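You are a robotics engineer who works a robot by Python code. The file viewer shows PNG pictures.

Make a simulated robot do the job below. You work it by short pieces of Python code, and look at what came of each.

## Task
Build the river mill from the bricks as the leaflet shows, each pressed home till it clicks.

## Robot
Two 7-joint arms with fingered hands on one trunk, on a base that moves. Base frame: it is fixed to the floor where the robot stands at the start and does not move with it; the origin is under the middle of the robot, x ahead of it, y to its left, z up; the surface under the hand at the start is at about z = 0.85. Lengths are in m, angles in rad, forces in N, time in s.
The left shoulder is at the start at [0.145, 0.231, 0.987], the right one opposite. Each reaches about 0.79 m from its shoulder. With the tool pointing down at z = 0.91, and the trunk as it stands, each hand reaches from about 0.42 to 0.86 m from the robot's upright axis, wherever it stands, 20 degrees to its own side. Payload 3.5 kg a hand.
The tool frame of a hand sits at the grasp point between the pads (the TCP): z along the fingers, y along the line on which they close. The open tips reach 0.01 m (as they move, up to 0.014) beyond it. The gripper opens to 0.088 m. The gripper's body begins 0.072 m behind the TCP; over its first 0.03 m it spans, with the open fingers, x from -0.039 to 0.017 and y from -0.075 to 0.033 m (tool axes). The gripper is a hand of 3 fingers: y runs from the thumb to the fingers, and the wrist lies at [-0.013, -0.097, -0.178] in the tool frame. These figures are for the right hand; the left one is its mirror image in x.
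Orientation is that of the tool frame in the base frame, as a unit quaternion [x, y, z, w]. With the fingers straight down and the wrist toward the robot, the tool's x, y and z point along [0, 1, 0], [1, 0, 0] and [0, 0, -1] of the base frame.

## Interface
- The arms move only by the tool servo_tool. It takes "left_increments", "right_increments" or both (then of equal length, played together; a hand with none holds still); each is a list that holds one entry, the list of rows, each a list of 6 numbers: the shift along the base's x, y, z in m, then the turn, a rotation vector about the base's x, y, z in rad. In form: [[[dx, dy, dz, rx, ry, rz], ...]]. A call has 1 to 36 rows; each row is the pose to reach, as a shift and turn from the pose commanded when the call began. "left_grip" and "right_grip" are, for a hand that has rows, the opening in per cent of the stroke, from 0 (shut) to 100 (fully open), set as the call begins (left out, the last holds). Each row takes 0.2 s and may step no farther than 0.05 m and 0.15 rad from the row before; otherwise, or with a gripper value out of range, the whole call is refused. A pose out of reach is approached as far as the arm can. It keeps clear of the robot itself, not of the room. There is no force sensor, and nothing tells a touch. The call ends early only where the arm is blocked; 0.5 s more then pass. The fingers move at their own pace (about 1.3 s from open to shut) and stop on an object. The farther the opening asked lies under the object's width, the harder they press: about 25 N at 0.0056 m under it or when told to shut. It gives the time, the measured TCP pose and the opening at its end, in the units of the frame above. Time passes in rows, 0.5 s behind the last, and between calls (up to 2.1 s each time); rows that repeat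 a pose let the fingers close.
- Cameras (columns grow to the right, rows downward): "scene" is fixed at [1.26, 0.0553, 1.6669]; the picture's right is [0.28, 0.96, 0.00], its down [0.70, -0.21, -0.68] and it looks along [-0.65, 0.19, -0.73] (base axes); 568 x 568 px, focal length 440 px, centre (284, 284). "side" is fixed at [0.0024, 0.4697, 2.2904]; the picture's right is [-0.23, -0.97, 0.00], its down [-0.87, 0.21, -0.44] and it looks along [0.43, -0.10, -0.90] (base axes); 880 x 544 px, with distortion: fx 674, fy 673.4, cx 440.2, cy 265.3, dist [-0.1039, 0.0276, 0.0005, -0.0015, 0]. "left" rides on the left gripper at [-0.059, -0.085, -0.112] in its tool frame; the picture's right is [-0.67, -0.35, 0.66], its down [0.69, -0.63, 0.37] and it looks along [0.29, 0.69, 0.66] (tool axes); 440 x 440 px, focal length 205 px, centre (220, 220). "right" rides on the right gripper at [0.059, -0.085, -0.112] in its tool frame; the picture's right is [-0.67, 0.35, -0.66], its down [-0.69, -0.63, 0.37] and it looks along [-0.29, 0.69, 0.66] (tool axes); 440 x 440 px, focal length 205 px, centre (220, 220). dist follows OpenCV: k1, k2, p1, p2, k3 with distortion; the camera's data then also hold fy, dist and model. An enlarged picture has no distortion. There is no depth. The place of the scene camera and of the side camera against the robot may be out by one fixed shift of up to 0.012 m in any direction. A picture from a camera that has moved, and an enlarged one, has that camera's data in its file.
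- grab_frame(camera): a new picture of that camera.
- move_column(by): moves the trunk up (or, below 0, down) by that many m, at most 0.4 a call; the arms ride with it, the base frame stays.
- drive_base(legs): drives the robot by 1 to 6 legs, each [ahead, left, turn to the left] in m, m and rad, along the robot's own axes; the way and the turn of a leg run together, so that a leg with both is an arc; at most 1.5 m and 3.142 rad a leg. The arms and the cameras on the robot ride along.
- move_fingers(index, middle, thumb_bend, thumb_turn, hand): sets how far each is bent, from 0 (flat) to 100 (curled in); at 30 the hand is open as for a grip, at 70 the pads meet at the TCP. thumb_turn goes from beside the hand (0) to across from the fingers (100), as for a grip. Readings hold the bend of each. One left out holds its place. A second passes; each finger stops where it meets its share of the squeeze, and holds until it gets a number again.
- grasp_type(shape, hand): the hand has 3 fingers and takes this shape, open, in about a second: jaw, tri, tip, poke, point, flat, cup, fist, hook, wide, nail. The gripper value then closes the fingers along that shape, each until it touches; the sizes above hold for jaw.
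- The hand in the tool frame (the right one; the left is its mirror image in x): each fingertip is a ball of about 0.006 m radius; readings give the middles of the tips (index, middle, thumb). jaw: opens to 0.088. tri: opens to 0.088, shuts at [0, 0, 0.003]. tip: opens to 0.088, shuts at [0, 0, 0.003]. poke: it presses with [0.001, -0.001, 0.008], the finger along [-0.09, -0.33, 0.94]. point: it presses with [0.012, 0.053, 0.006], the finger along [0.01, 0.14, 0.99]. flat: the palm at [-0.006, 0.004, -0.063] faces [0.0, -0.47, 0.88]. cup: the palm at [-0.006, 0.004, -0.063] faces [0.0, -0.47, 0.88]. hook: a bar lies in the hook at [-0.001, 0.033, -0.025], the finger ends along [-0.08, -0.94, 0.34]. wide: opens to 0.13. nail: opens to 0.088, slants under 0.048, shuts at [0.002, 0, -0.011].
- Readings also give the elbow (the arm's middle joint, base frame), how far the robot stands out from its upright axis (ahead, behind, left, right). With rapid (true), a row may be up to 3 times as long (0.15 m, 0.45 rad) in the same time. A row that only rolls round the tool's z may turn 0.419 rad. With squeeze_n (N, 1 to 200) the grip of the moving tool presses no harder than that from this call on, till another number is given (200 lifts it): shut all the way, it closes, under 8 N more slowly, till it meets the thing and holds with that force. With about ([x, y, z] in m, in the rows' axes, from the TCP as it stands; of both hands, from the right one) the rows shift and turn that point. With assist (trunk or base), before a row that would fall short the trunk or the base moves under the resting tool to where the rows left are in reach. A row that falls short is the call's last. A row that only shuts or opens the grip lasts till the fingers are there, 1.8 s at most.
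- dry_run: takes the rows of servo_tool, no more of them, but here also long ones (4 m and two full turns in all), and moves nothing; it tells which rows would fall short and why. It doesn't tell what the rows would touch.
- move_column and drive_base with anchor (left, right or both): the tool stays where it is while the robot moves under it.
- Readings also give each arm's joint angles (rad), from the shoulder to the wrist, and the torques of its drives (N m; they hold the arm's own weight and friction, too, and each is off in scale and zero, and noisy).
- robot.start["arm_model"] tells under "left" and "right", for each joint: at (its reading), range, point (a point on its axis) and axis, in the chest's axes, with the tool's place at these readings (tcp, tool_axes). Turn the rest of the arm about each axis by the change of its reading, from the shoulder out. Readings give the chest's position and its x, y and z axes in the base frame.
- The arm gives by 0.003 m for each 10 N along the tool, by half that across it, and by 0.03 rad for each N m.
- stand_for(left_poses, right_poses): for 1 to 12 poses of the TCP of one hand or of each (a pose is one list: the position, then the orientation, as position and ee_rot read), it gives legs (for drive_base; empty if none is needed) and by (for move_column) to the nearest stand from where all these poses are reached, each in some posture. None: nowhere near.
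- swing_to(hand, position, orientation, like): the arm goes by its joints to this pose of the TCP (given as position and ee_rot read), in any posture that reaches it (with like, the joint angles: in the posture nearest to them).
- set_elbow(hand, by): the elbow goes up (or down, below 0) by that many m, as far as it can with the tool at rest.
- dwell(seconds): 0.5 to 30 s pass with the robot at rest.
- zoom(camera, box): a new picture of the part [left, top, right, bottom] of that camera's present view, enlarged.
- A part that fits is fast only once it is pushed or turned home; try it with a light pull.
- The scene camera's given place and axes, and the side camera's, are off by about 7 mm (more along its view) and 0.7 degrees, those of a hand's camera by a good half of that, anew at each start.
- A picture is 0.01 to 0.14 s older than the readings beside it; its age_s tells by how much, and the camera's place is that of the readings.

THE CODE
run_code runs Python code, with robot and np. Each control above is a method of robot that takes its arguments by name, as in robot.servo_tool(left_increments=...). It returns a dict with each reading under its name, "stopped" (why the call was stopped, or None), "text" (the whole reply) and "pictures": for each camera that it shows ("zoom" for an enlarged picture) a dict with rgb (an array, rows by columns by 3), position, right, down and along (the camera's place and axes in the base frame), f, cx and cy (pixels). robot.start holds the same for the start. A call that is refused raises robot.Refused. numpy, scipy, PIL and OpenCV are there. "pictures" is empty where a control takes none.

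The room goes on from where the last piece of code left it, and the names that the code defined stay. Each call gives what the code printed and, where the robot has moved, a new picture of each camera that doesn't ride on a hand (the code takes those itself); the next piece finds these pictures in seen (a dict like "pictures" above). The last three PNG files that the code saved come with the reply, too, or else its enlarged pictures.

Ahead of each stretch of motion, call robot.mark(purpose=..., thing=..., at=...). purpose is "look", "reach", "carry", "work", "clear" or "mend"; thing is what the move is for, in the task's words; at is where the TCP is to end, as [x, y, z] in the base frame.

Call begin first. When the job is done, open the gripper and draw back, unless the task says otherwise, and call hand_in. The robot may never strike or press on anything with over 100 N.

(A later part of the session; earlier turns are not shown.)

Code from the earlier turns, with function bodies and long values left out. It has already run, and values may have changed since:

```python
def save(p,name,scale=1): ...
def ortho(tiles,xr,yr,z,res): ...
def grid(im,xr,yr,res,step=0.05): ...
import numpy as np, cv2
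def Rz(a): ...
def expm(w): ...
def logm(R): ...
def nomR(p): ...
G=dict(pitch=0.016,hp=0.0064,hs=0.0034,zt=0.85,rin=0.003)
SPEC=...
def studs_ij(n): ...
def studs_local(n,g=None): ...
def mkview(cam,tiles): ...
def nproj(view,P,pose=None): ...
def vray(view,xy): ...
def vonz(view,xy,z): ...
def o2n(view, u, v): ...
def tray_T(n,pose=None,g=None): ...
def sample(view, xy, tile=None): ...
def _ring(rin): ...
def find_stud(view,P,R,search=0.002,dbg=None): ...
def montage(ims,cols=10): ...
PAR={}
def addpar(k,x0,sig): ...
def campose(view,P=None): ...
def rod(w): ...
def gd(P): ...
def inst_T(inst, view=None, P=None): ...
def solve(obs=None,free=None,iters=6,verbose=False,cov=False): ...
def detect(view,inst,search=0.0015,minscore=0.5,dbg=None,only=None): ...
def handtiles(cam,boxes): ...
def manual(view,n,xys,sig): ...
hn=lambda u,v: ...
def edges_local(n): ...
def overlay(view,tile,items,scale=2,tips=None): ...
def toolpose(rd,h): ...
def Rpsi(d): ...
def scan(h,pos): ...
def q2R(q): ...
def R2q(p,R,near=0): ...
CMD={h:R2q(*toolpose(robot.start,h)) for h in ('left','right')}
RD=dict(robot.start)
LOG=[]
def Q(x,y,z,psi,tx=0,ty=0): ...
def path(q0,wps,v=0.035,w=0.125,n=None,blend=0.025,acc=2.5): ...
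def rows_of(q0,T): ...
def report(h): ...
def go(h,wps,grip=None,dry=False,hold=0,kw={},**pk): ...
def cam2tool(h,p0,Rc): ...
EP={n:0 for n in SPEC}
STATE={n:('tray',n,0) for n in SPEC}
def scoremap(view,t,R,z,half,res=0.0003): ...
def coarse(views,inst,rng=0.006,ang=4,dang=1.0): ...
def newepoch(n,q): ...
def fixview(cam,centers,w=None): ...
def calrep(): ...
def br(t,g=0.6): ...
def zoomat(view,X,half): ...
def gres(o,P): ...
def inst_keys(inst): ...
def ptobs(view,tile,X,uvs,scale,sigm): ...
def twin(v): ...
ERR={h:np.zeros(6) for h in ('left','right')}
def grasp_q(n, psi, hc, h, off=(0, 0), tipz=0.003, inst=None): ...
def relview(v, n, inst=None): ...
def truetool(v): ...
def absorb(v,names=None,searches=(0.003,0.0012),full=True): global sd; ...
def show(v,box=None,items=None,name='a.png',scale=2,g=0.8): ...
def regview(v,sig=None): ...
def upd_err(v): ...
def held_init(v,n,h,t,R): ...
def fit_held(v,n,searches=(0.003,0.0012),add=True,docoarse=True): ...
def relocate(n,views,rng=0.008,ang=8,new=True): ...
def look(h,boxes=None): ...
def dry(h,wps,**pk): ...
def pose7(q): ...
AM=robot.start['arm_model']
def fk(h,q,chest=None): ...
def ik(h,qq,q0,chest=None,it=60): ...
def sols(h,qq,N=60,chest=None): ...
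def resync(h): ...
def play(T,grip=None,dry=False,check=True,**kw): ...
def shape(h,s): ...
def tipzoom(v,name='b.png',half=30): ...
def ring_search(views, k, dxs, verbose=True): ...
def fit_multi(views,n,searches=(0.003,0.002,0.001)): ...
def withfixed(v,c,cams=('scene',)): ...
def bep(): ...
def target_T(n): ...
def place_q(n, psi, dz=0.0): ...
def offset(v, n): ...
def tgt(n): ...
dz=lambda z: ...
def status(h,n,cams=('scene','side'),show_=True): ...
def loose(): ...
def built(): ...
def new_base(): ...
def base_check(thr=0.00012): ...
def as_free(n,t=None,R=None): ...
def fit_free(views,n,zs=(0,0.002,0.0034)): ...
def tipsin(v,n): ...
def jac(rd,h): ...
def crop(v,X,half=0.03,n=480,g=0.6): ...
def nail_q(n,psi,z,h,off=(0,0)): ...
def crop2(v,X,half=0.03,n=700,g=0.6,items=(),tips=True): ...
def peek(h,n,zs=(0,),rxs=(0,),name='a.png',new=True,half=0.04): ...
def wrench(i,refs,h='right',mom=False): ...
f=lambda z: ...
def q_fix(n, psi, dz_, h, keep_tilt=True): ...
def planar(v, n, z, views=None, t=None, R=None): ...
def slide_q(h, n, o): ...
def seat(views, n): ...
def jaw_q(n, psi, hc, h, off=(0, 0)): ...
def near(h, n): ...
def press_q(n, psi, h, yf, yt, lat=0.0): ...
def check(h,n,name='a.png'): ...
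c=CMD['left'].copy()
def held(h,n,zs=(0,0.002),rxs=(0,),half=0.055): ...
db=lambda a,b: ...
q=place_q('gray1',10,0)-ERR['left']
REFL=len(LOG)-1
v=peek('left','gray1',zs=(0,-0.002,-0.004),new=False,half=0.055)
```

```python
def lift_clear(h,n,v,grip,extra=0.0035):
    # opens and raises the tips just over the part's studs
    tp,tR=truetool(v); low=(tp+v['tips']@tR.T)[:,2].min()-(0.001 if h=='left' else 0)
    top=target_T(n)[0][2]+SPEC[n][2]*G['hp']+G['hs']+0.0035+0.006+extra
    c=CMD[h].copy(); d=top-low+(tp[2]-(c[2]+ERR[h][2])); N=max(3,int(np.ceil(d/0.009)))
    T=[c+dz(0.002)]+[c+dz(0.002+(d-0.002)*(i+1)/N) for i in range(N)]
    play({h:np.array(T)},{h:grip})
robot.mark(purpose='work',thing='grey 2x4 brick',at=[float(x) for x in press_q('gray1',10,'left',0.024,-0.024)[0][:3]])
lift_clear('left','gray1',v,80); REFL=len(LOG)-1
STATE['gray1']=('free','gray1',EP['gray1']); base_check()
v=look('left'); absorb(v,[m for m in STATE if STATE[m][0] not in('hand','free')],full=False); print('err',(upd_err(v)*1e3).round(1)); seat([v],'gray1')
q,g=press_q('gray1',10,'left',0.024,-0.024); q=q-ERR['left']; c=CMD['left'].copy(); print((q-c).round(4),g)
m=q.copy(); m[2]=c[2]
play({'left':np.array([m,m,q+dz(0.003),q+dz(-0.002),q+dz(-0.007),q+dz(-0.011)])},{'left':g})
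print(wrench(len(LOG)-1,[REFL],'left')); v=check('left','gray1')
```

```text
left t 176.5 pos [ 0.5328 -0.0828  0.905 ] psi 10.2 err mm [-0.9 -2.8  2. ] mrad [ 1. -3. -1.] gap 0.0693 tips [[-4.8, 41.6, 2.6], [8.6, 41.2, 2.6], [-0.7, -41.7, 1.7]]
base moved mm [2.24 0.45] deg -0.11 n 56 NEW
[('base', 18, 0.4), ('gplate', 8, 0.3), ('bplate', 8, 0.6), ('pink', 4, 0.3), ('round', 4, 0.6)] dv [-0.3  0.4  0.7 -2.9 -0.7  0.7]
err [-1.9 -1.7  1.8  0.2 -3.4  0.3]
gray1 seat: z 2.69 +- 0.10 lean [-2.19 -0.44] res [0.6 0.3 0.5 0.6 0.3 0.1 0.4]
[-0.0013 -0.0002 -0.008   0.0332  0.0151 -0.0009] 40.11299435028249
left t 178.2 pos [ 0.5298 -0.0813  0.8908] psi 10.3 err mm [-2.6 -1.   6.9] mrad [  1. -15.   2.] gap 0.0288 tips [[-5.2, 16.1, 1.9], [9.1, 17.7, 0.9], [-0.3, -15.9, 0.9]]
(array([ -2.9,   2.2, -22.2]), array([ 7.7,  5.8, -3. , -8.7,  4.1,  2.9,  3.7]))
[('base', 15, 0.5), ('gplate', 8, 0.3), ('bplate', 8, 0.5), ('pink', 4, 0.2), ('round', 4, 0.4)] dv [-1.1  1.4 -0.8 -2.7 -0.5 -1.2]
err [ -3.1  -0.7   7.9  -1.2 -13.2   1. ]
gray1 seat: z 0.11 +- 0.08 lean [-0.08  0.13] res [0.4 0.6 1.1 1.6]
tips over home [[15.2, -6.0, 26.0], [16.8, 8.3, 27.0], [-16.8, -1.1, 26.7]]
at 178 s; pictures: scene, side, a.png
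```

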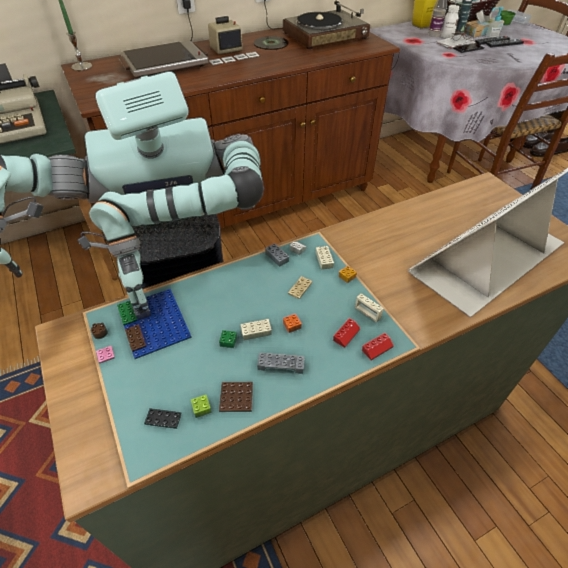

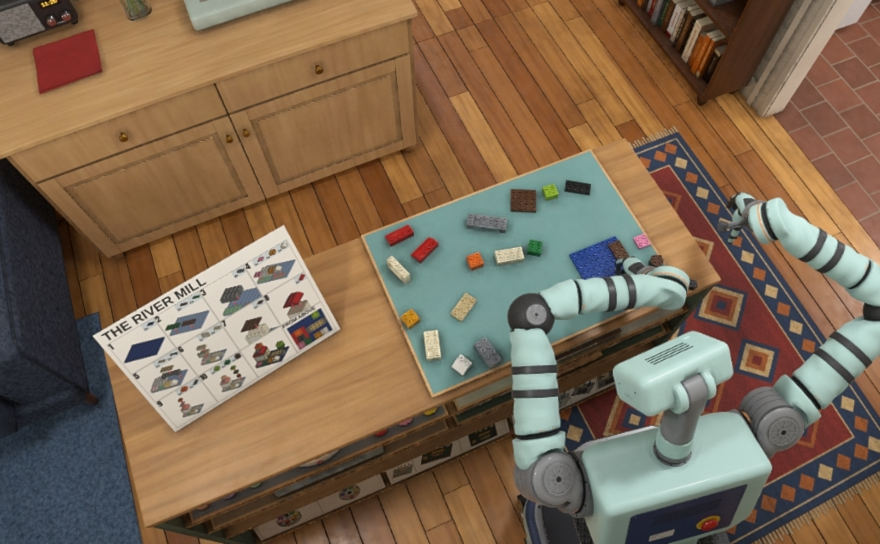

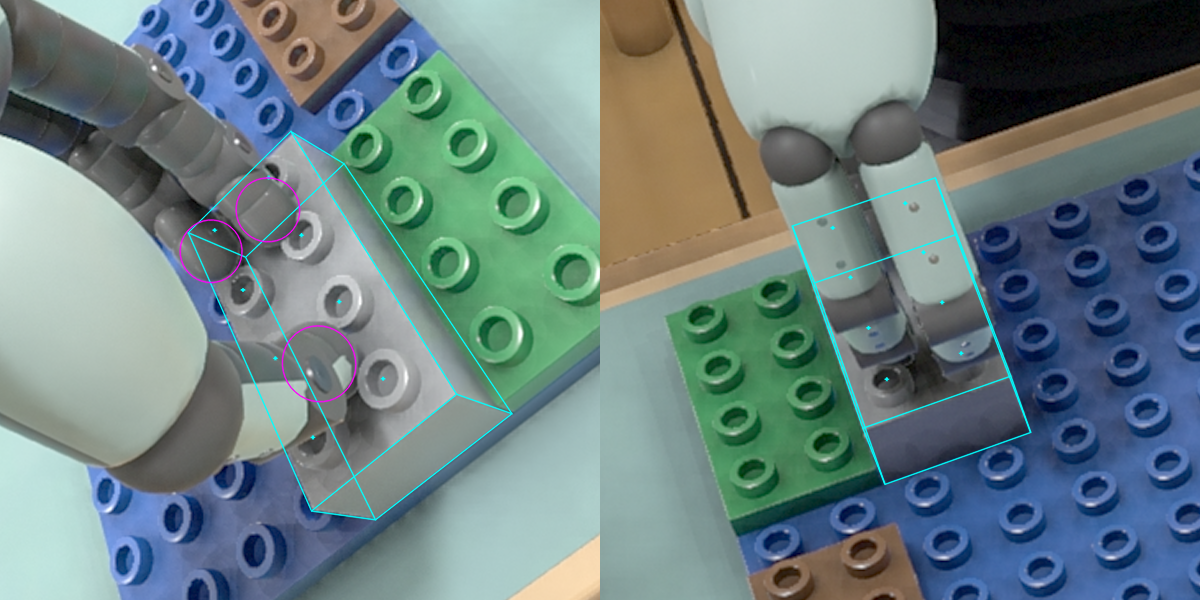

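```python
STATE['gray1']=('on','gray1',bep())
def topview(V,c,half,z,n=800):
    s=np.linspace(half,-half,n); X=np.stack(np.broadcast_arrays(c[0]+s[:,None],c[1]+s[None,:],z),-1); xy=nproj(V,X); acc=np.zeros((n,n,3)); wt=np.zeros((n,n))
    for t in V['tiles']:
        u=(t['cx']+t['f']*xy[...,0]-0.5).astype(np.float32); w_=(t['cy']+t['f']*xy[...,1]-0.5).astype(np.float32); h,w=t['rgb'].shape[:2]
        ww=np.clip(np.minimum(np.minimum(u,w-1-u),np.minimum(w_,h-1-w_)),0,20); acc+=cv2.remap(t['rgb'].astype(np.float32),u,w_,cv2.INTER_CUBIC)*ww[...,None]; wt+=ww
    im=(255*(np.clip(acc/np.maximum(wt,1e-6)[...,None],0,255)/255)**0.7).astype(np.uint8).copy()
    P=lambda x,y:(int((c[1]+half-y)/(2*half)*(n-1)),int((c[0]+half-x)/(2*half)*(n-1)))
    for g in np.arange(np.ceil((c[0]-half)/0.02)*0.02,c[0]+half,0.02): cv2.putText(im,'%.2f'%g,P(g,c[1]+half),0,0.45,(255,0,0),1); cv2.line(im,P(g,c[1]+half),P(g,c[1]+half-0.01),(255,0,0),1)
    for g in np.arange(np.ceil((c[1]-half)/0.02)*0.02,c[1]+half,0.02): cv2.putText(im,'%.2f'%g,P(c[0]+half-0.005,g),0,0.45,(255,0,0),1); cv2.line(im,P(c[0]+half,g),P(c[0]+half-0.01,g),(255,0,0),1)
    for m in STATE:
        if STATE[m][0] in('tray','on'):
            t,R=inst_T(STATE[m]); nx,ny=SPEC[m][:2]; C=[t+R@[a*nx*0.008,b*ny*0.008,0] for a,b in((1,1),(1,-1),(-1,-1),(-1,1))]
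            cv2.polylines(im,[np.array([P(*p[:2]) for p in C])],True,(255,255,0),1,cv2.LINE_AA)
    return im
c=np.array([0.48,0.34,G['zt']]); V=fixview('scene',[c+[a,b,0] for a in(-0.05,0.06) for b in(-0.06,0.06)])
c2=np.array([0.58,-0.13,G['zt']]); V2=fixview('scene',[c2+[a,b,0] for a in(-0.05,0.06) for b in(-0.06,0.06)])
save(np.hstack([topview(V,c,0.13,G['zt']),topview(V2,c2,0.13,G['zt'])]),'a.png')
for n in ('gray2','white','cream2','amber','tan'):
    o=detect(V,STATE[n],0.003); print(n,len(o['idx']),np.abs(gres(o,PAR)).max().round(1))
```

```text
gray2 8 0.6
white 2 0.4
cream2 8 1.0
amber 4 0.7
tan 8 0.9
at 178 s; pictures: a.png
```

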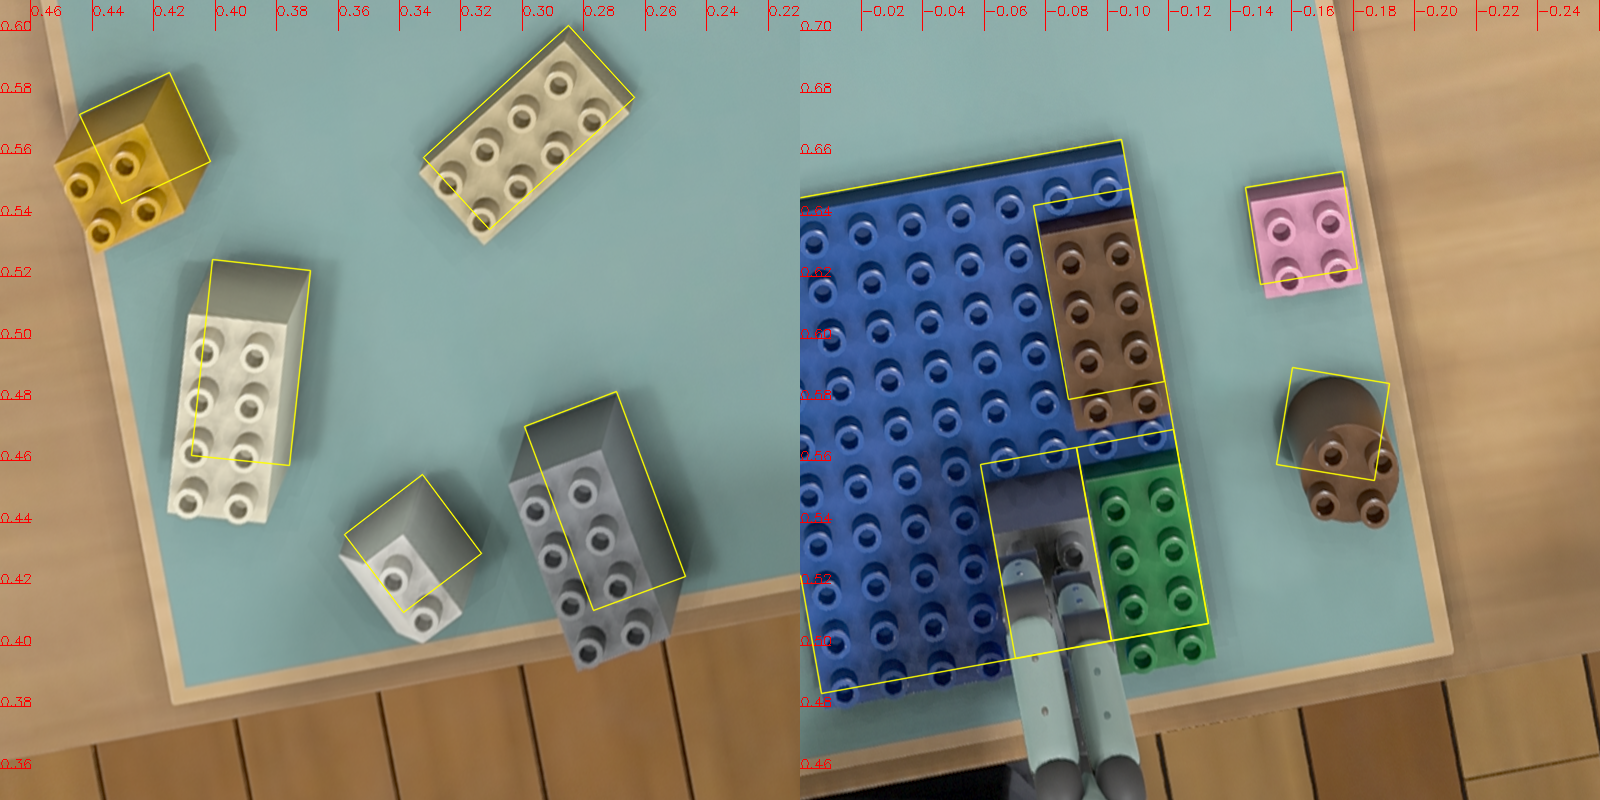

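```python
ERR['left']=np.array([-0.002,-0.0015,0.001,0,-0.002,0])
q=jaw_q('gray2',20,0.0105,'left')-ERR['left']; c=CMD['left'].copy()
robot.mark(purpose='reach',thing='grey 2x4 brick',at=[float(x) for x in q[:3]])
T=path(c,[c+dz(0.022),c+dz(0.04)+(q-c)*[0.15,0.15,0,0,0,0.15],q+dz(0.045),q+dz(0.017)],blend=0.015)
play({'left':T[:2]}); play({'left':T[2:]},{'left':84})
V=base_check(); seat([V],'gray1'); seat([V],'bplate')
v=near('left','gray2')
```

```text
left t 179.1 pos [ 0.5273 -0.0736  0.9097] psi 10.3 err mm [-3.  -2.1  0.9] mrad [-0. -1. -3.] gap 0.0326 tips [[-5.2, 23.2, 4.5], [9.7, 22.0, 2.6], [-0.2, -24.1, 3.3]]
left t 182.7 pos [0.4498 0.2737 0.8904] psi 20.3 err mm [ 0.6 -0.1  2.2] mrad [-2.  2. -3.] gap 0.0763 tips [[-4.8, 42.4, 3.7], [8.4, 42.6, 3.3], [-0.6, -43.8, 3.8]]
base moved mm [ 0.02 -0.01] deg 0.01 n 56 same
gray1 seat: z -0.05 +- 0.09 lean [ 0.12 -0.03] res [0.2 0.3 0.2 0.1 0.3 0.3 0.2 0.5]
bplate seat: z -0.03 +- 0.08 lean [-0.   0.1] res [0.1 0.3 0.3 0.2 0.1 0.2 0.2 0.3]
[('tan', 8, 0.2), ('cream1', 4, 0.2)] dv [ 0.3 -0.5 -1.1 -1.6  0.2  0.6]
err [ 0.4 -1.   0.7 -2.4  1.4 -1.1]
gray2 coarse [1.2014 0.     0.     0.    ] [('left', 7, np.float64(0.3)), ('scene', 6, np.float64(0.3))] [0.4469 0.2732 0.3563]
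moved [ 0.  -0.  -0.2]
tips in part frame [[44.8, -6.2, 27.4], [45.0, 7.0, 27.7], [-41.4, -2.0, 27.6]] part z over mat 0.0
at 183 s; pictures: scene, side, a.png
```

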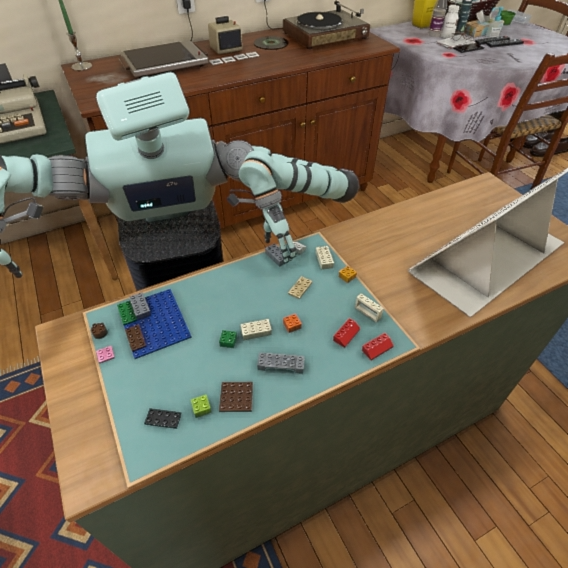

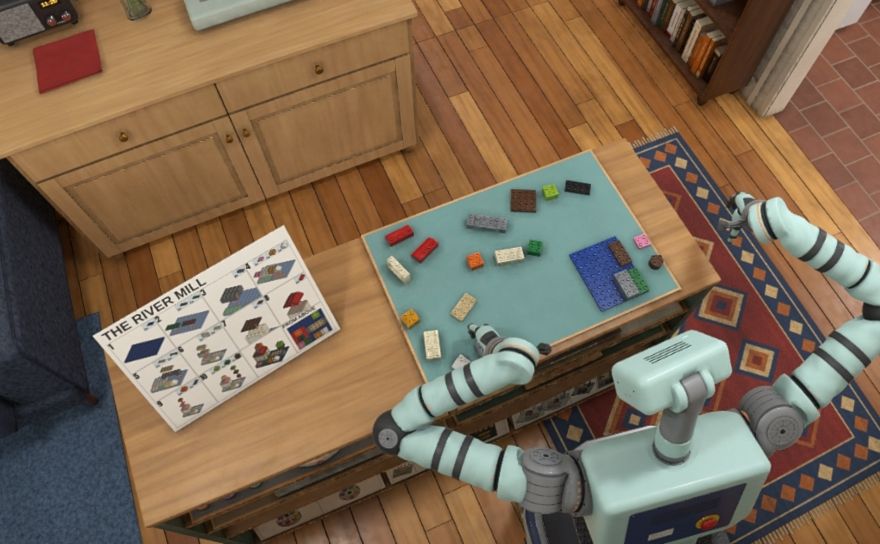

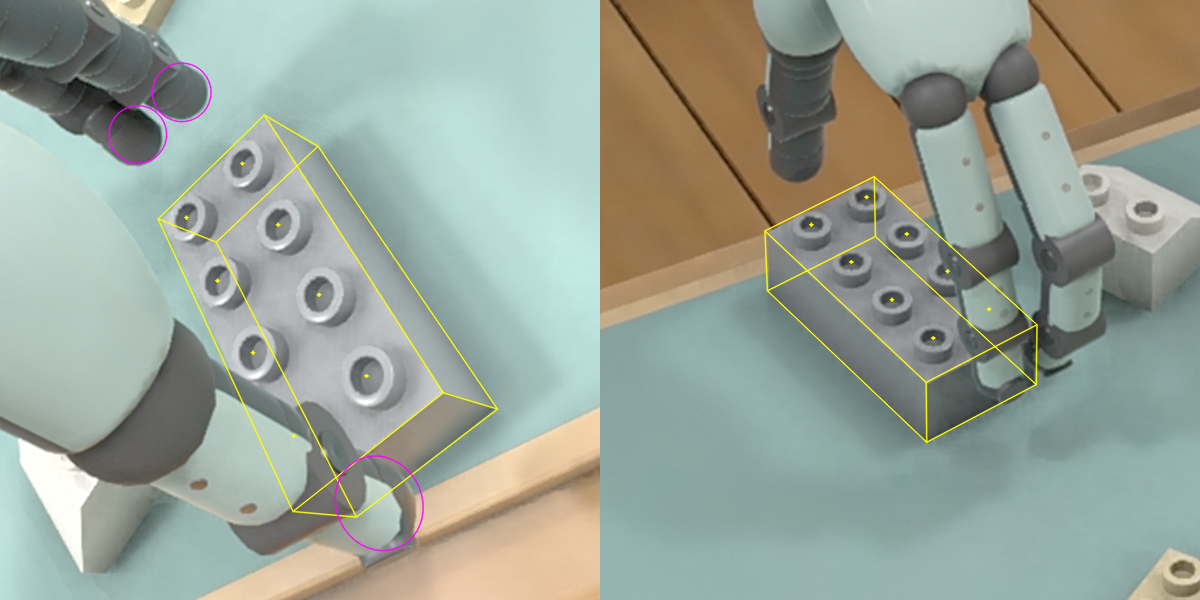

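```python
c=np.array([0.425,0.20,G['zt']]); V=fixview('scene',[c]); th=np.radians(10.5); u=np.array([np.cos(th),np.sin(th),0]); w=np.array([-np.sin(th),np.cos(th),0])
s=np.arange(-0.025,0.015,0.00025); X=c+s[:,None,None]*u+np.linspace(-0.01,0.01,21)[None,:,None]*w
pr=sample(V,nproj(V,X)).mean(1); d=np.linalg.norm(np.diff(pr,axis=0),axis=1)
pk=[i for i in range(2,len(d)-2) if d[i]==d[i-2:i+3].max() and d[i]>1.5]; print([(round((s[i]+0.000125)*1e3,1),round(d[i],1),pr[i+3 if i+3<len(pr) else i].round()) for i in pk])
cam=campose(V)[0]; r=cam-c; print('height per mm of shift',r[2]/(r@u))
save(np.hstack([crop2(V,c,0.03,600),crop2(v,[0.412,0.235,G['zt']],0.03,600)]),'a.png')
```

```text
[(np.float64(-12.1), np.float32(20.5), array([142., 104.,  67.], dtype=float32)), (np.float64(-11.1), np.float32(5.2), array([134.,  95.,  57.], dtype=float32)), (np.float64(-9.1), np.float32(1.9), array([129.,  92.,  55.], dtype=float32)), (np.float64(-4.6), np.float32(20.5), array([165., 132.,  92.], dtype=float32)), (np.float64(0.4), np.float32(17.5), array([101., 115., 104.], dtype=float32))]
height per mm of shift 1.0122934639444536
at 183 s; pictures: a.png
```

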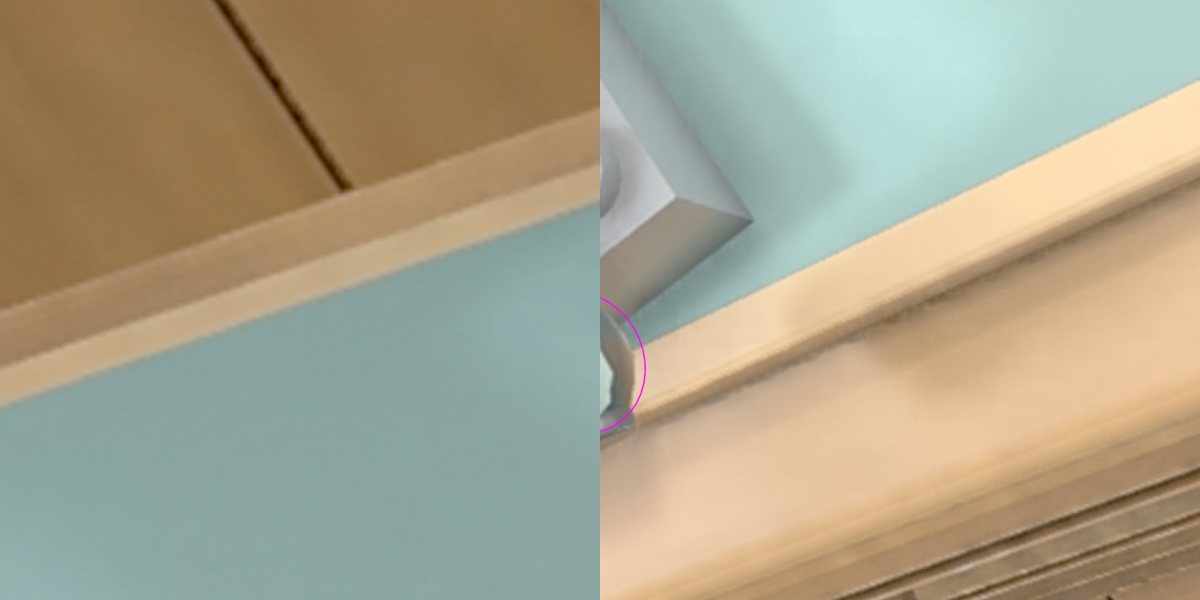

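```python
def pick(h,n,psi,hc,sq=15,lift=0.018,off=(0,0),thing=None):
    q=jaw_q(n,psi,hc,h,off)-ERR[h]; c=CMD[h].copy(); m=q.copy(); m[2]=q[2]+0.7*(c[2]-q[2])
    go(h,[m,q],n=3,blend=0)
    go(h,[q],grip=0,n=1,kw=dict(squeeze_n=sq))
    v=look(h); absorb(v,[m for m in STATE if STATE[m][0] not in('hand','free') and m!=n],full=False); t,R=relview(v,n); held_init(v,n,h,t,R)
    robot.mark(purpose='carry',thing=thing or n,at=[float(x) for x in target_T(n)[0]+[0,0,hc+0.003]])
    go(h,[q+dz(lift)],n=3)
    v=peek(h,n,zs=(0,0.002,0.005,lift),half=0.055,new=False); upd_err(v); return v
v=pick('left','gray2',20,0.0115,thing='grey 2x4 brick')
```

```text
Traceback (most recent call last):
  File "code122", line 10, in <module>
    v=pick('left','gray2',20,0.0115,thing='grey 2x4 brick')
  File "code122", line 4, in pick
    go(h,[m,q],n=3,blend=0)
    ~~^^^^^^^^^^^^^^^^^^^^^
  File "code15", line 54, in go
    return play({h:T},None if grip is None else {h:grip},dry,**kw)
  File "code43", line 13, in play
    if bad: raise RuntimeError('dry run: '+str(bad))
            ^^^^^^^^^^^^^^^^^^^^^^^^^^^^^^^^^^^^^^^^
RuntimeError: dry run: [('left hand would fall short', 'row 1, 2, 3 (row 1: joint 4, 6 at its end (1 is at the shoulder); short by 0.006 m and 0.0 rad; another posture of the arm reaches the last pose; with assist the robot looks for a place from which the rows are in reach)')]
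at 183 s; pictures: scene, side
```

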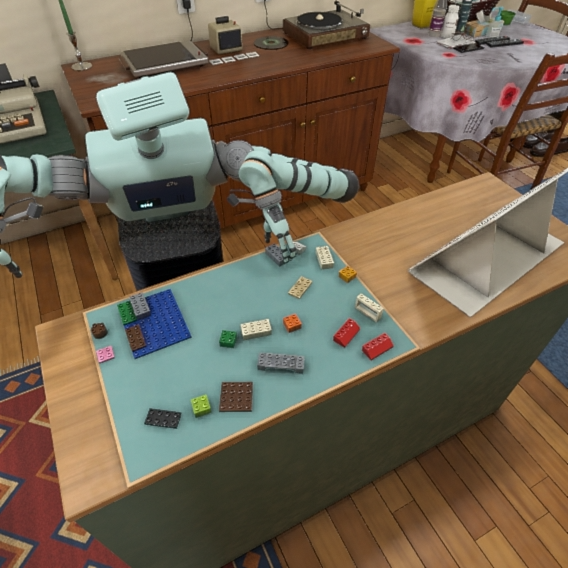

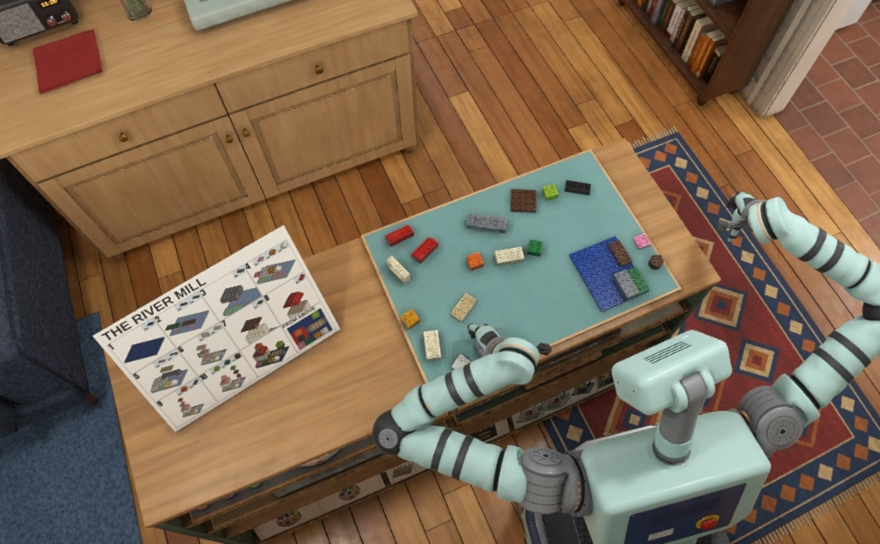

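```python
print(RD['left_joint angles'],robot.start['arm_model']['left']['range'],RD['left_elbow'])
q=jaw_q('gray2',20,0.0115,'left')-ERR['left']; print(q-CMD['left'])
for d in ([0,0,0],[0.002,0,0],[0.004,0,0],[0.008,0,0],[0,0,0.008]): print(d,dry('left',[q+np.r_[d,0,0,0]],n=3)[:150])
for ty in (-0.03,0.03): print(ty,dry('left',[q+np.r_[0,0,0,0,ty,0]],n=3)[:150])
```

```text
[1.152, 1.33, -0.188, 2.524, 2.52, -2.845, 2.789] [[-1.15192, 2.96706], [-0.40143, 2.56563], [-2.56563, 2.56563], [0.03491, 2.51327], [-2.86234, 2.86234], [-2.86234, 2.86234], [-3.00197, 3.00197]] [0.2992, 0.4917, 0.9481]
[-0.0024194  -0.00047025 -0.01571733  0.00238078 -0.00335373  0.00094608]
[0, 0, 0] row 1, 2, 3 (row 1: joint 4, 6 at its end (1 is at the shoulder); short by 0.005 m and 0.0 rad; another posture of the arm reaches the last pose; with
[0.002, 0, 0] row 1, 2, 3 (row 1: joint 4, 6 at its end (1 is at the shoulder); short by 0.005 m and 0.0 rad; another posture of the arm reaches the last pose; with
[0.004, 0, 0] row 2, 3 (row 2: joint 4, 6 at its end (1 is at the shoulder); short by 0.01 m and 0.0 rad; another posture of the arm reaches the last pose; with ass
[0.008, 0, 0] ok
[0, 0, 0.008] row 1, 2, 3 (row 1: joint 4, 6 at its end (1 is at the shoulder); short by 0.003 m and 0.0 rad; another posture of the arm reaches the last pose; with
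-0.03 row 1, 2, 3 (row 1: joint 4, 6 at its end (1 is at the shoulder); short by 0.005 m and 0.017 rad; another posture of the arm reaches the last pose; wi
0.03 row 2, 3 (row 2: joint 4, 6 at its end (1 is at the shoulder); short by 0.01 m and 0.017 rad; another posture of the arm reaches the last pose; with a
at 183 s; pictures: scene, side
```

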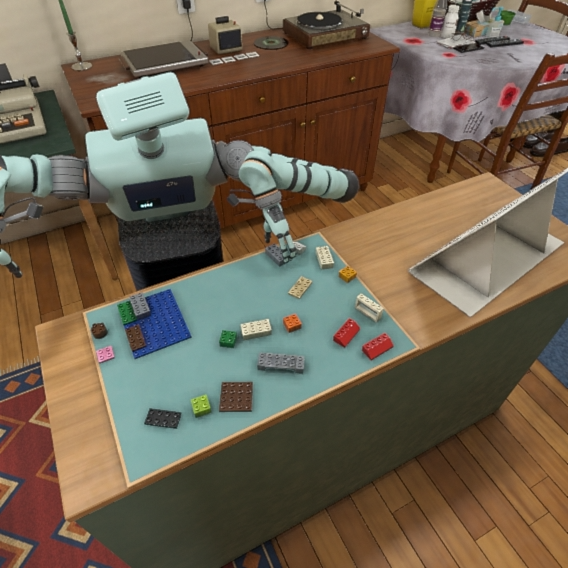

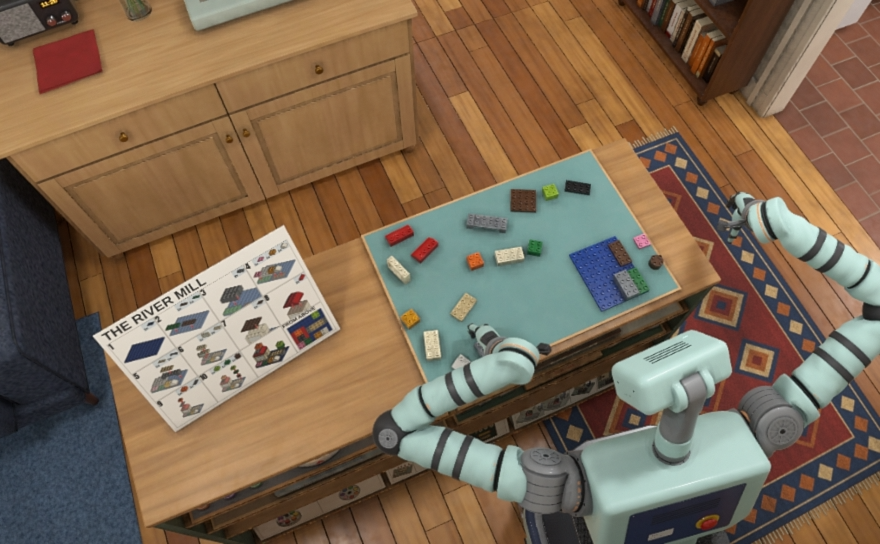

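```python
lo,hi=np.array(AM['left']['range']).T; q0=np.array(RD['left_joint angles'])
def family(h,qq,q0,steps=40):
    out=[]; lo,hi=np.array(AM[h]['range']).T
    for sg in (1,-1):
        q=q0.copy(); prev=None
        for k in range(steps):
            for it in range(4):
                p,R,pts,axs=fk(h,q); u,s,vt=np.linalg.svd(q2R(qq)@R.T); e=np.r_[qq[:3]-p,0.3*logm(u@vt)]; J=np.vstack([np.cross(axs,p-pts).T,0.3*axs.T]); q=q+np.linalg.pinv(J)@e
            out.append((sg*k,q.copy(),pts[3].copy(),min((q-lo).min(),(hi-q).min())))
            nn=np.linalg.svd(J)[2][-1]; nn=nn*(sg*np.sign(nn[0]) if prev is None else np.sign(nn@prev)); prev=nn; q=q+0.06*nn
    return sorted(out,key=lambda o:o[0])
print(fk('left',q0)[0]-np.array(RD['left_position']))
for k,qq_,e,m in family('left',q,q0)[::5]: print(k,qq_.round(2),e.round(3),round(m,3))
print('white')
qw=jaw_q('white',37,0.0085,'left')
for k,qq_,e,m in family('left',qw,q0)[::6]: print(k,qq_.round(2),e.round(3),round(m,3))
```

```text
[-0.00486361 -0.012273    0.00584516]
-39 [ 1.17  1.64 -0.41  2.55  3.69 -4.19  4.01] [0.247 0.516 1.014] -1.33
-34 [ 1.07  1.54 -0.28  2.54  3.57 -4.04  3.88] [0.257 0.515 0.987] -1.178
-29 [ 1.02  1.45 -0.19  2.54  3.42 -3.87  3.73] [0.266 0.511 0.962] -1.013
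-24 [ 0.99  1.37 -0.13  2.54  3.26 -3.71  3.57] [0.275 0.505 0.94 ] -0.847
-19 [ 0.98  1.3  -0.1   2.54  3.1  -3.55  3.4 ] [0.282 0.499 0.923] -0.683
-14 [ 0.97  1.25 -0.07  2.54  2.92 -3.38  3.22] [0.286 0.494 0.911] -0.52
-9 [ 0.97  1.23 -0.06  2.54  2.75 -3.22  3.05] [0.288 0.491 0.905] -0.354
-4 [ 0.97  1.23 -0.06  2.54  2.57 -3.04  2.88] [0.288 0.491 0.906] -0.18
0 [ 0.97  1.26 -0.08  2.54  2.44 -2.89  2.74] [0.286 0.494 0.912] -0.032
5 [ 0.98  1.32 -0.11  2.54  2.29 -2.7   2.59] [0.28  0.5   0.927] -0.025
10 [ 1.    1.41 -0.16  2.54  2.16 -2.49  2.46] [0.271 0.508 0.951] -0.027
15 [ 1.05  1.52 -0.25  2.54  2.05 -2.28  2.36] [0.259 0.514 0.981] -0.03
20 [ 1.16  1.63 -0.4   2.55  1.97 -2.1   2.29] [0.248 0.516 1.013] -0.037
25 [ 1.32  1.71 -0.59  2.56  1.92 -1.97  2.25] [0.239 0.515 1.036] -0.047
30 [ 1.5   1.75 -0.81  2.57  1.88 -1.89  2.23] [0.234 0.513 1.052] -0.057
35 [ 1.7   1.78 -1.03  2.58  1.85 -1.84  2.22] [0.231 0.511 1.063] -0.065
white
-39 [-0.33  1.91  0.94  2.45  1.89 -1.88  2.33] [0.18  0.518 1.069] 0.061
-33 [-0.07  1.91  0.69  2.46  1.91 -1.89  2.33] [0.181 0.519 1.067] 0.048
-27 [ 0.19  1.89  0.45  2.48  1.92 -1.91  2.34] [0.183 0.52  1.064] 0.033
-21 [ 0.45  1.85  0.21  2.5   1.95 -1.98  2.37] [0.187 0.524 1.052] 0.017
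-15 [ 0.61  1.71  0.12  2.51  2.04 -2.2   2.45] [0.201 0.53  1.012] 0.006
-9 [ 0.67  1.56  0.12  2.51  2.16 -2.47  2.58] [0.216 0.529 0.971] 0.002
-3 [ 0.7   1.45  0.13  2.51  2.32 -2.72  2.74] [0.228 0.524 0.941] -0.0
2 [ 0.72  1.39  0.14  2.51  2.48 -2.92  2.89] [0.234 0.52  0.927] -0.054
8 [ 0.72  1.37  0.14  2.52  2.68 -3.13  3.09] [0.237 0.519 0.921] -0.271
14 [ 0.72  1.38  0.14  2.51  2.89 -3.34  3.3 ] [0.235 0.52  0.926] -0.474
20 [ 0.7   1.43  0.13  2.51  3.1  -3.53  3.51] [0.229 0.524 0.939] -0.67
26 [ 0.68  1.51  0.12  2.51  3.3  -3.73  3.72] [0.221 0.528 0.96 ] -0.869
32 [ 0.65  1.62  0.11  2.51  3.5  -3.94  3.91] [0.209 0.53  0.988] -1.074
38 [ 0.58  1.75  0.12  2.51  3.68 -4.15  4.09] [0.197 0.529 1.023] -1.286
at 183 s; pictures: none, as the robot has not moved
```

```python
def lean(q,a):
    # leans the hand's top toward its fingers' side by a
    q=q.copy(); q[3:5]+=a*np.array([-np.sin(q[5]),np.cos(q[5])]); return q
def pick(h,n,psi,hc,sq=15,lift=0.018,off=(0,0),thing=None,ln=0.0):
    q=lean(jaw_q(n,psi,hc,h,off),ln)-ERR[h]; c=CMD[h].copy(); m=q.copy(); m[2]=q[2]+0.7*(c[2]-q[2])
    go(h,[m,q],n=3,blend=0)
    go(h,[q],grip=0,n=1,kw=dict(squeeze_n=sq))
    v=look(h); absorb(v,[m for m in STATE if STATE[m][0] not in('hand','free') and m!=n],full=False); t,R=relview(v,n); held_init(v,n,h,t,R)
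    robot.mark(purpose='carry',thing=thing or n,at=[float(x) for x in target_T(n)[0]+[0,0,hc+0.003]])
    go(h,[q+dz(lift)],n=3)
    v=peek(h,n,zs=(0,0.002,0.005,lift),rxs=(0,) if not ln else (0,ln,-ln),half=0.055,new=False); upd_err(v); return v
for a in (0.045,0.055,0.065,0.08):
    qq=lean(jaw_q('gray2',20,0.0102,'left'),a)-ERR['left']; m=qq+dz(0.011); r=dry('left',[m,qq],n=3,blend=0),dry('left',[qq+dz(0.018)],n=3); print(a,[x[:60] for x in r])
    if r==('ok','ok'): break
assert r==('ok','ok')
v=pick('left','gray2',20,0.0102,thing='grey 2x4 brick',ln=a+0.005)
```

```text
0.045 ['ok', 'ok']
left t 183.7 pos [0.4466 0.2738 0.8723] psi 20.6 err mm [-0.2  0.5  1.1] mrad [-4. -3.  2.] gap 0.0763 tips [[-4.8, 42.4, 3.7], [8.4, 42.6, 3.3], [-0.6, -43.8, 3.8]]
left t 185.1 pos [0.4455 0.2726 0.8728] psi 20.6 err mm [-1.3 -0.7  1.6] mrad [-1. -5.  2.] gap 0.0556 tips [[-5.1, 30.8, 4.3], [8.7, 30.2, 4.0], [0.1, -38.0, 3.1]]
[('tan', 8, 0.2), ('cream1', 1, 0.1)] dv [-0.6  0.3 -0.3  0.2  0.8  0.1]
left t 186.1 pos [0.4453 0.2716 0.8899] psi 20.2 err mm [-1.5 -1.7  0.7] mrad [-5. -0. -5.] gap 0.0519 tips [[-4.8, 28.4, 3.3], [8.9, 28.9, 3.0], [0.2, -35.3, 2.4]]
[('tan', 8, 0.2), ('cream1', 6, 0.2)] dv [-0.2  0.7 -0.6 -0.   0.8  0.9]
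err [-1.3 -1.5  0.3 -1.8 -2.3 -3.7]
search [ 9.951e-01 -3.900e-03 -6.000e-04  3.490e-02] [0 0 0 0 0 0]
gray2 in hand [('left', 7, 0.9), ('scene', 6, 1.1)] t [ 1.000e-02 -2.800e+00  1.468e+01] rot deg [ 0.84  0.47 -2.01] sd [0.11 0.06 0.04] [0.13 0.26 0.08]
tips in part frame [[31.3, -5.7, 10.5], [32.3, 8.0, 10.7], [-32.1, 1.3, 13.2]] part z over mat 17.2
at 186 s; pictures: scene, side, a.png
```

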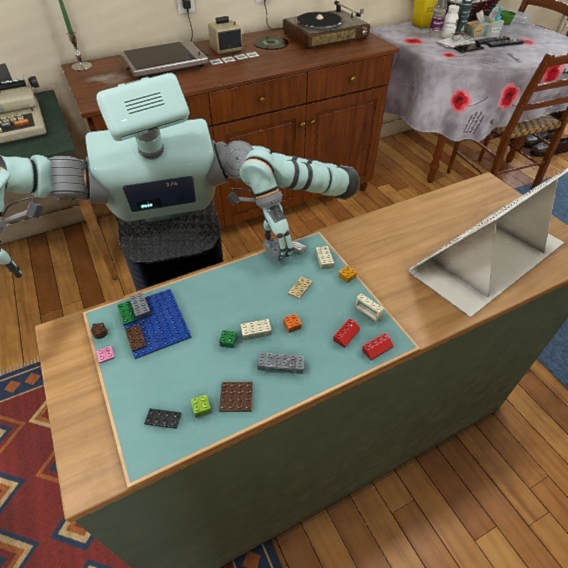

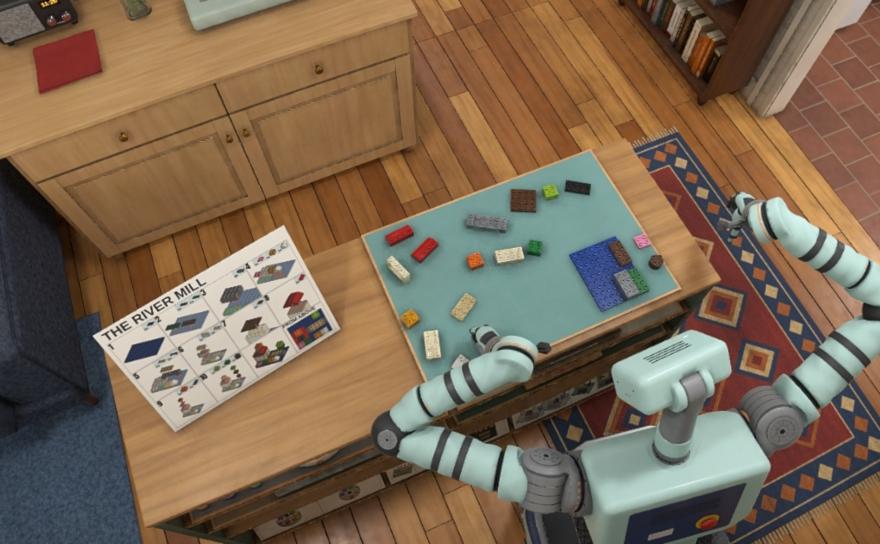

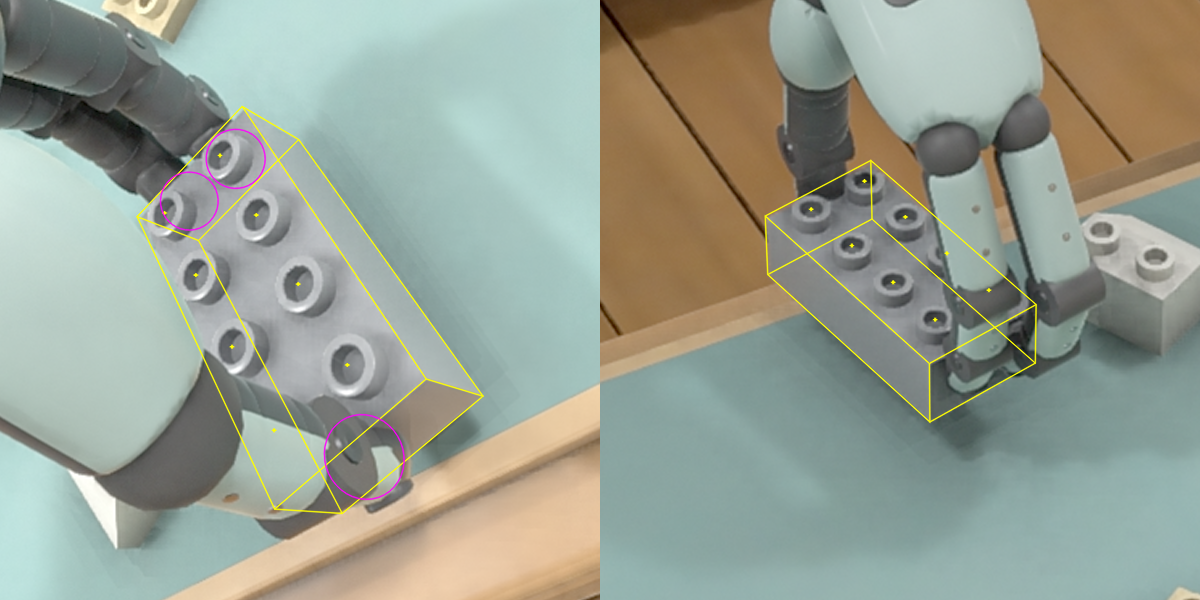

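```python
c=CMD['left'].copy(); ERR['left']=np.array([-0.003,-0.0017,0.001,0.001,-0.001,-0.002])
q=place_q('gray2',10,0.010)-ERR['left']+db(0,0.004)
go('left',[c+np.r_[0.025,-0.03,0.008,0,0,0],q+db(0,0.03)+dz(0.008),q],blend=0.02)
v,o=held('left','gray2',zs=(0,0.002,0.005))
```

```text
left t 189.1 pos [ 0.5275 -0.0435  0.8885] psi 8.8 err mm [-2.4 -1.2  0.8] mrad [ 3. -4.  3.] gap 0.0517 tips [[-4.8, 28.4, 3.3], [8.9, 28.9, 3.0], [0.2, -35.3, 2.4]]
[('base', 20, 0.4), ('gplate', 8, 0.6), ('bplate', 8, 0.8), ('gray1', 8, 0.2), ('pink', 4, 0.3), ('round', 4, 0.5)] dv [-1.3  1.   0.6 -1.5  0.7 -0.9]
err [-3.1 -1.4  0.8  2.8 -3.7  2.3]
search [ 6.15e-01  3.00e-04 -3.00e-04  0.00e+00] [0 0 0 0 0 0]
gray2 in hand [('left', 7, 0.5)] t [ 0.06 -2.64 14.72] rot deg [ 0.94  0.9  -1.94] sd [0.25 0.37 0.38] [0.29 0.32 0.12]
tips in part frame [[31.2, -5.6, 10.7], [32.1, 8.1, 10.7], [-32.3, 1.3, 13.2]] part z over mat 16.1
gray2 off home: mm [0.12 4.39 9.72] yaw 0.16 lean deg [-0.08 -0.51]
at 189 s; pictures: scene, side, a.png
```

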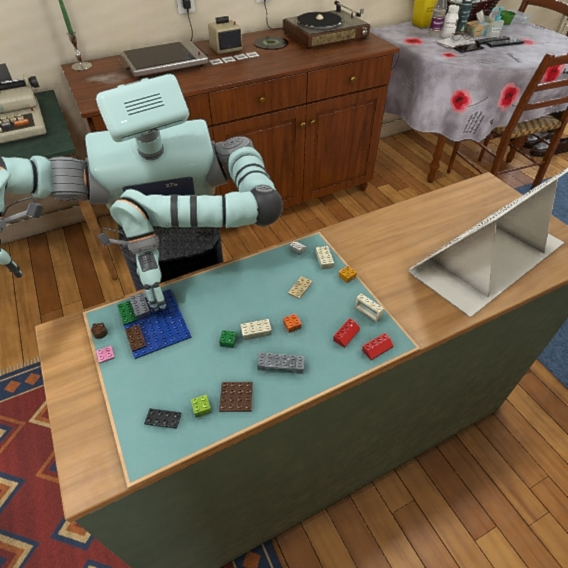

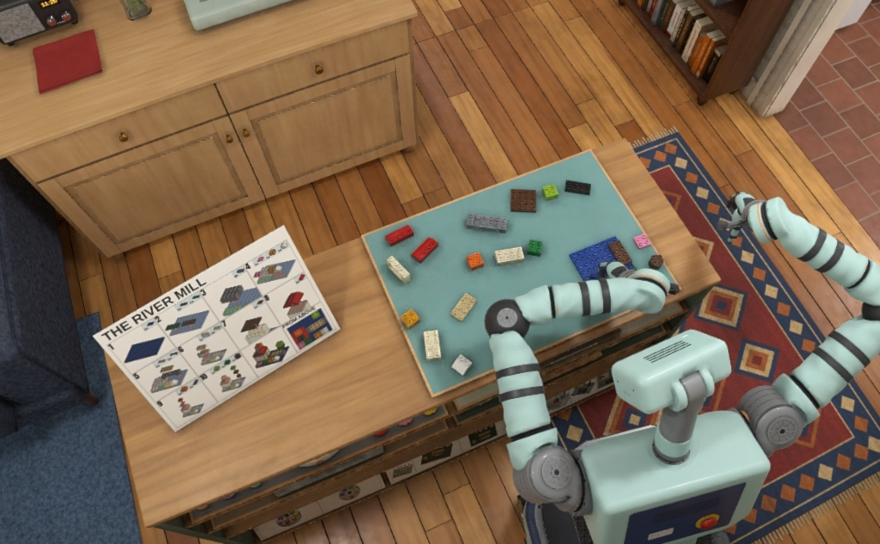

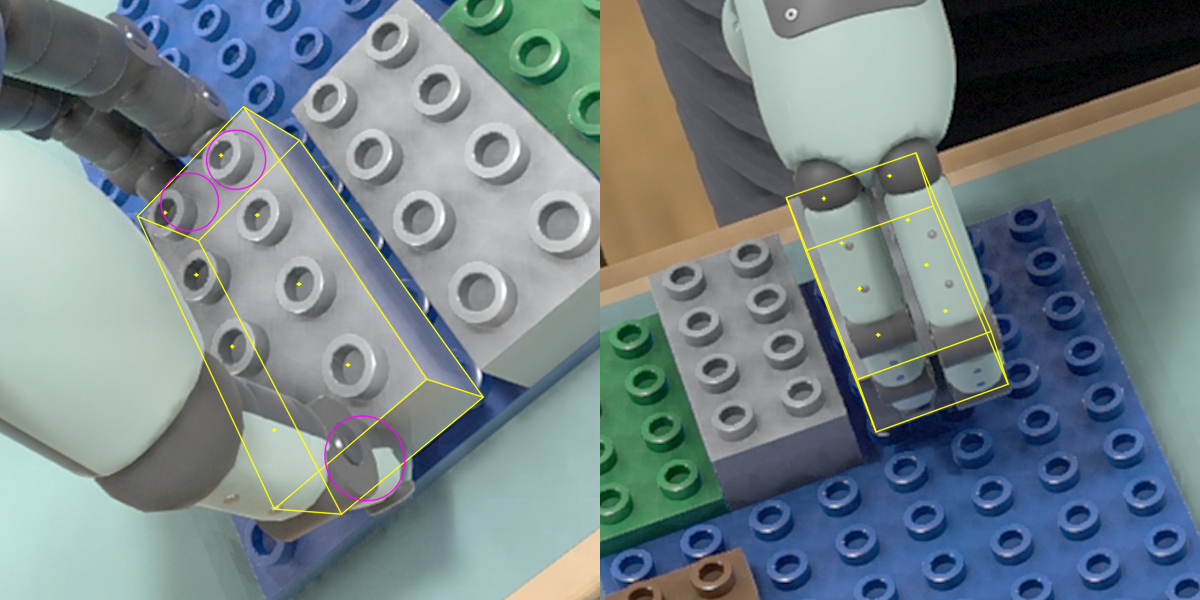

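```python
def engage(h,n,psi,side=(0,0),z0=0.007,depth=-0.002):
    q=place_q(n,psi,0)-ERR[h]; s=db(*side); ref=len(LOG)-1
    play({h:np.array([q+dz(z0)+2*s,q+dz(0.0055)+s,q+dz(0.003)+0.5*s,q+dz(0.0005),q+dz(depth)])})
    print('force',wrench(len(LOG)-1,[ref],h)[0])
    STATE_n=STATE[n]; base_check(); v=peek(h,n,zs=(0,-0.002,-0.004),new=False,half=0.055); o=offset(v,n); return v,o
v,o=engage('left','gray2',10,side=(0,0.0003))
```

```text
left t 190.3 pos [ 0.5285 -0.0478  0.8794] psi 8.3 err mm [-2.  -1.2  3.4] mrad [ 1. -8. -3.] gap 0.0514 tips [[-4.8, 28.0, 2.7], [8.9, 28.2, 3.6], [-0.1, -35.6, 2.8]]
force [-0.4  1.  -7. ]
base moved mm [ 0.16 -0.24] deg -0.08 n 47 NEW
[('base', 18, 0.2), ('gplate', 8, 0.5), ('bplate', 8, 0.4), ('gray1', 8, 0.5), ('pink', 4, 0.3), ('round', 4, 0.3)] dv [-1.1  1.  -1.8 -1.3  1.2 -0.1]
err [-2.2 -1.5  3.9  2.  -4.8 -2.7]
search [0.6059 0.0015 0.0012 0.    ] [0 0 0 0 0 0]
gray2 in hand [('left', 7, 0.3)] t [ 0.39 -3.08 12.82] rot deg [ 2.51  0.98 -2.06] sd [0.25 0.37 0.37] [0.27 0.31 0.12]
tips in part frame [[30.9, -6.0, 10.2], [31.5, 7.7, 9.1], [-32.5, 0.7, 10.0]] part z over mat 9.4
gray2 off home: mm [0.35 0.26 3.02] yaw -0.09 lean deg [ 1.52 -0.05]
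at 190 s; pictures: scene, side, a.png
```

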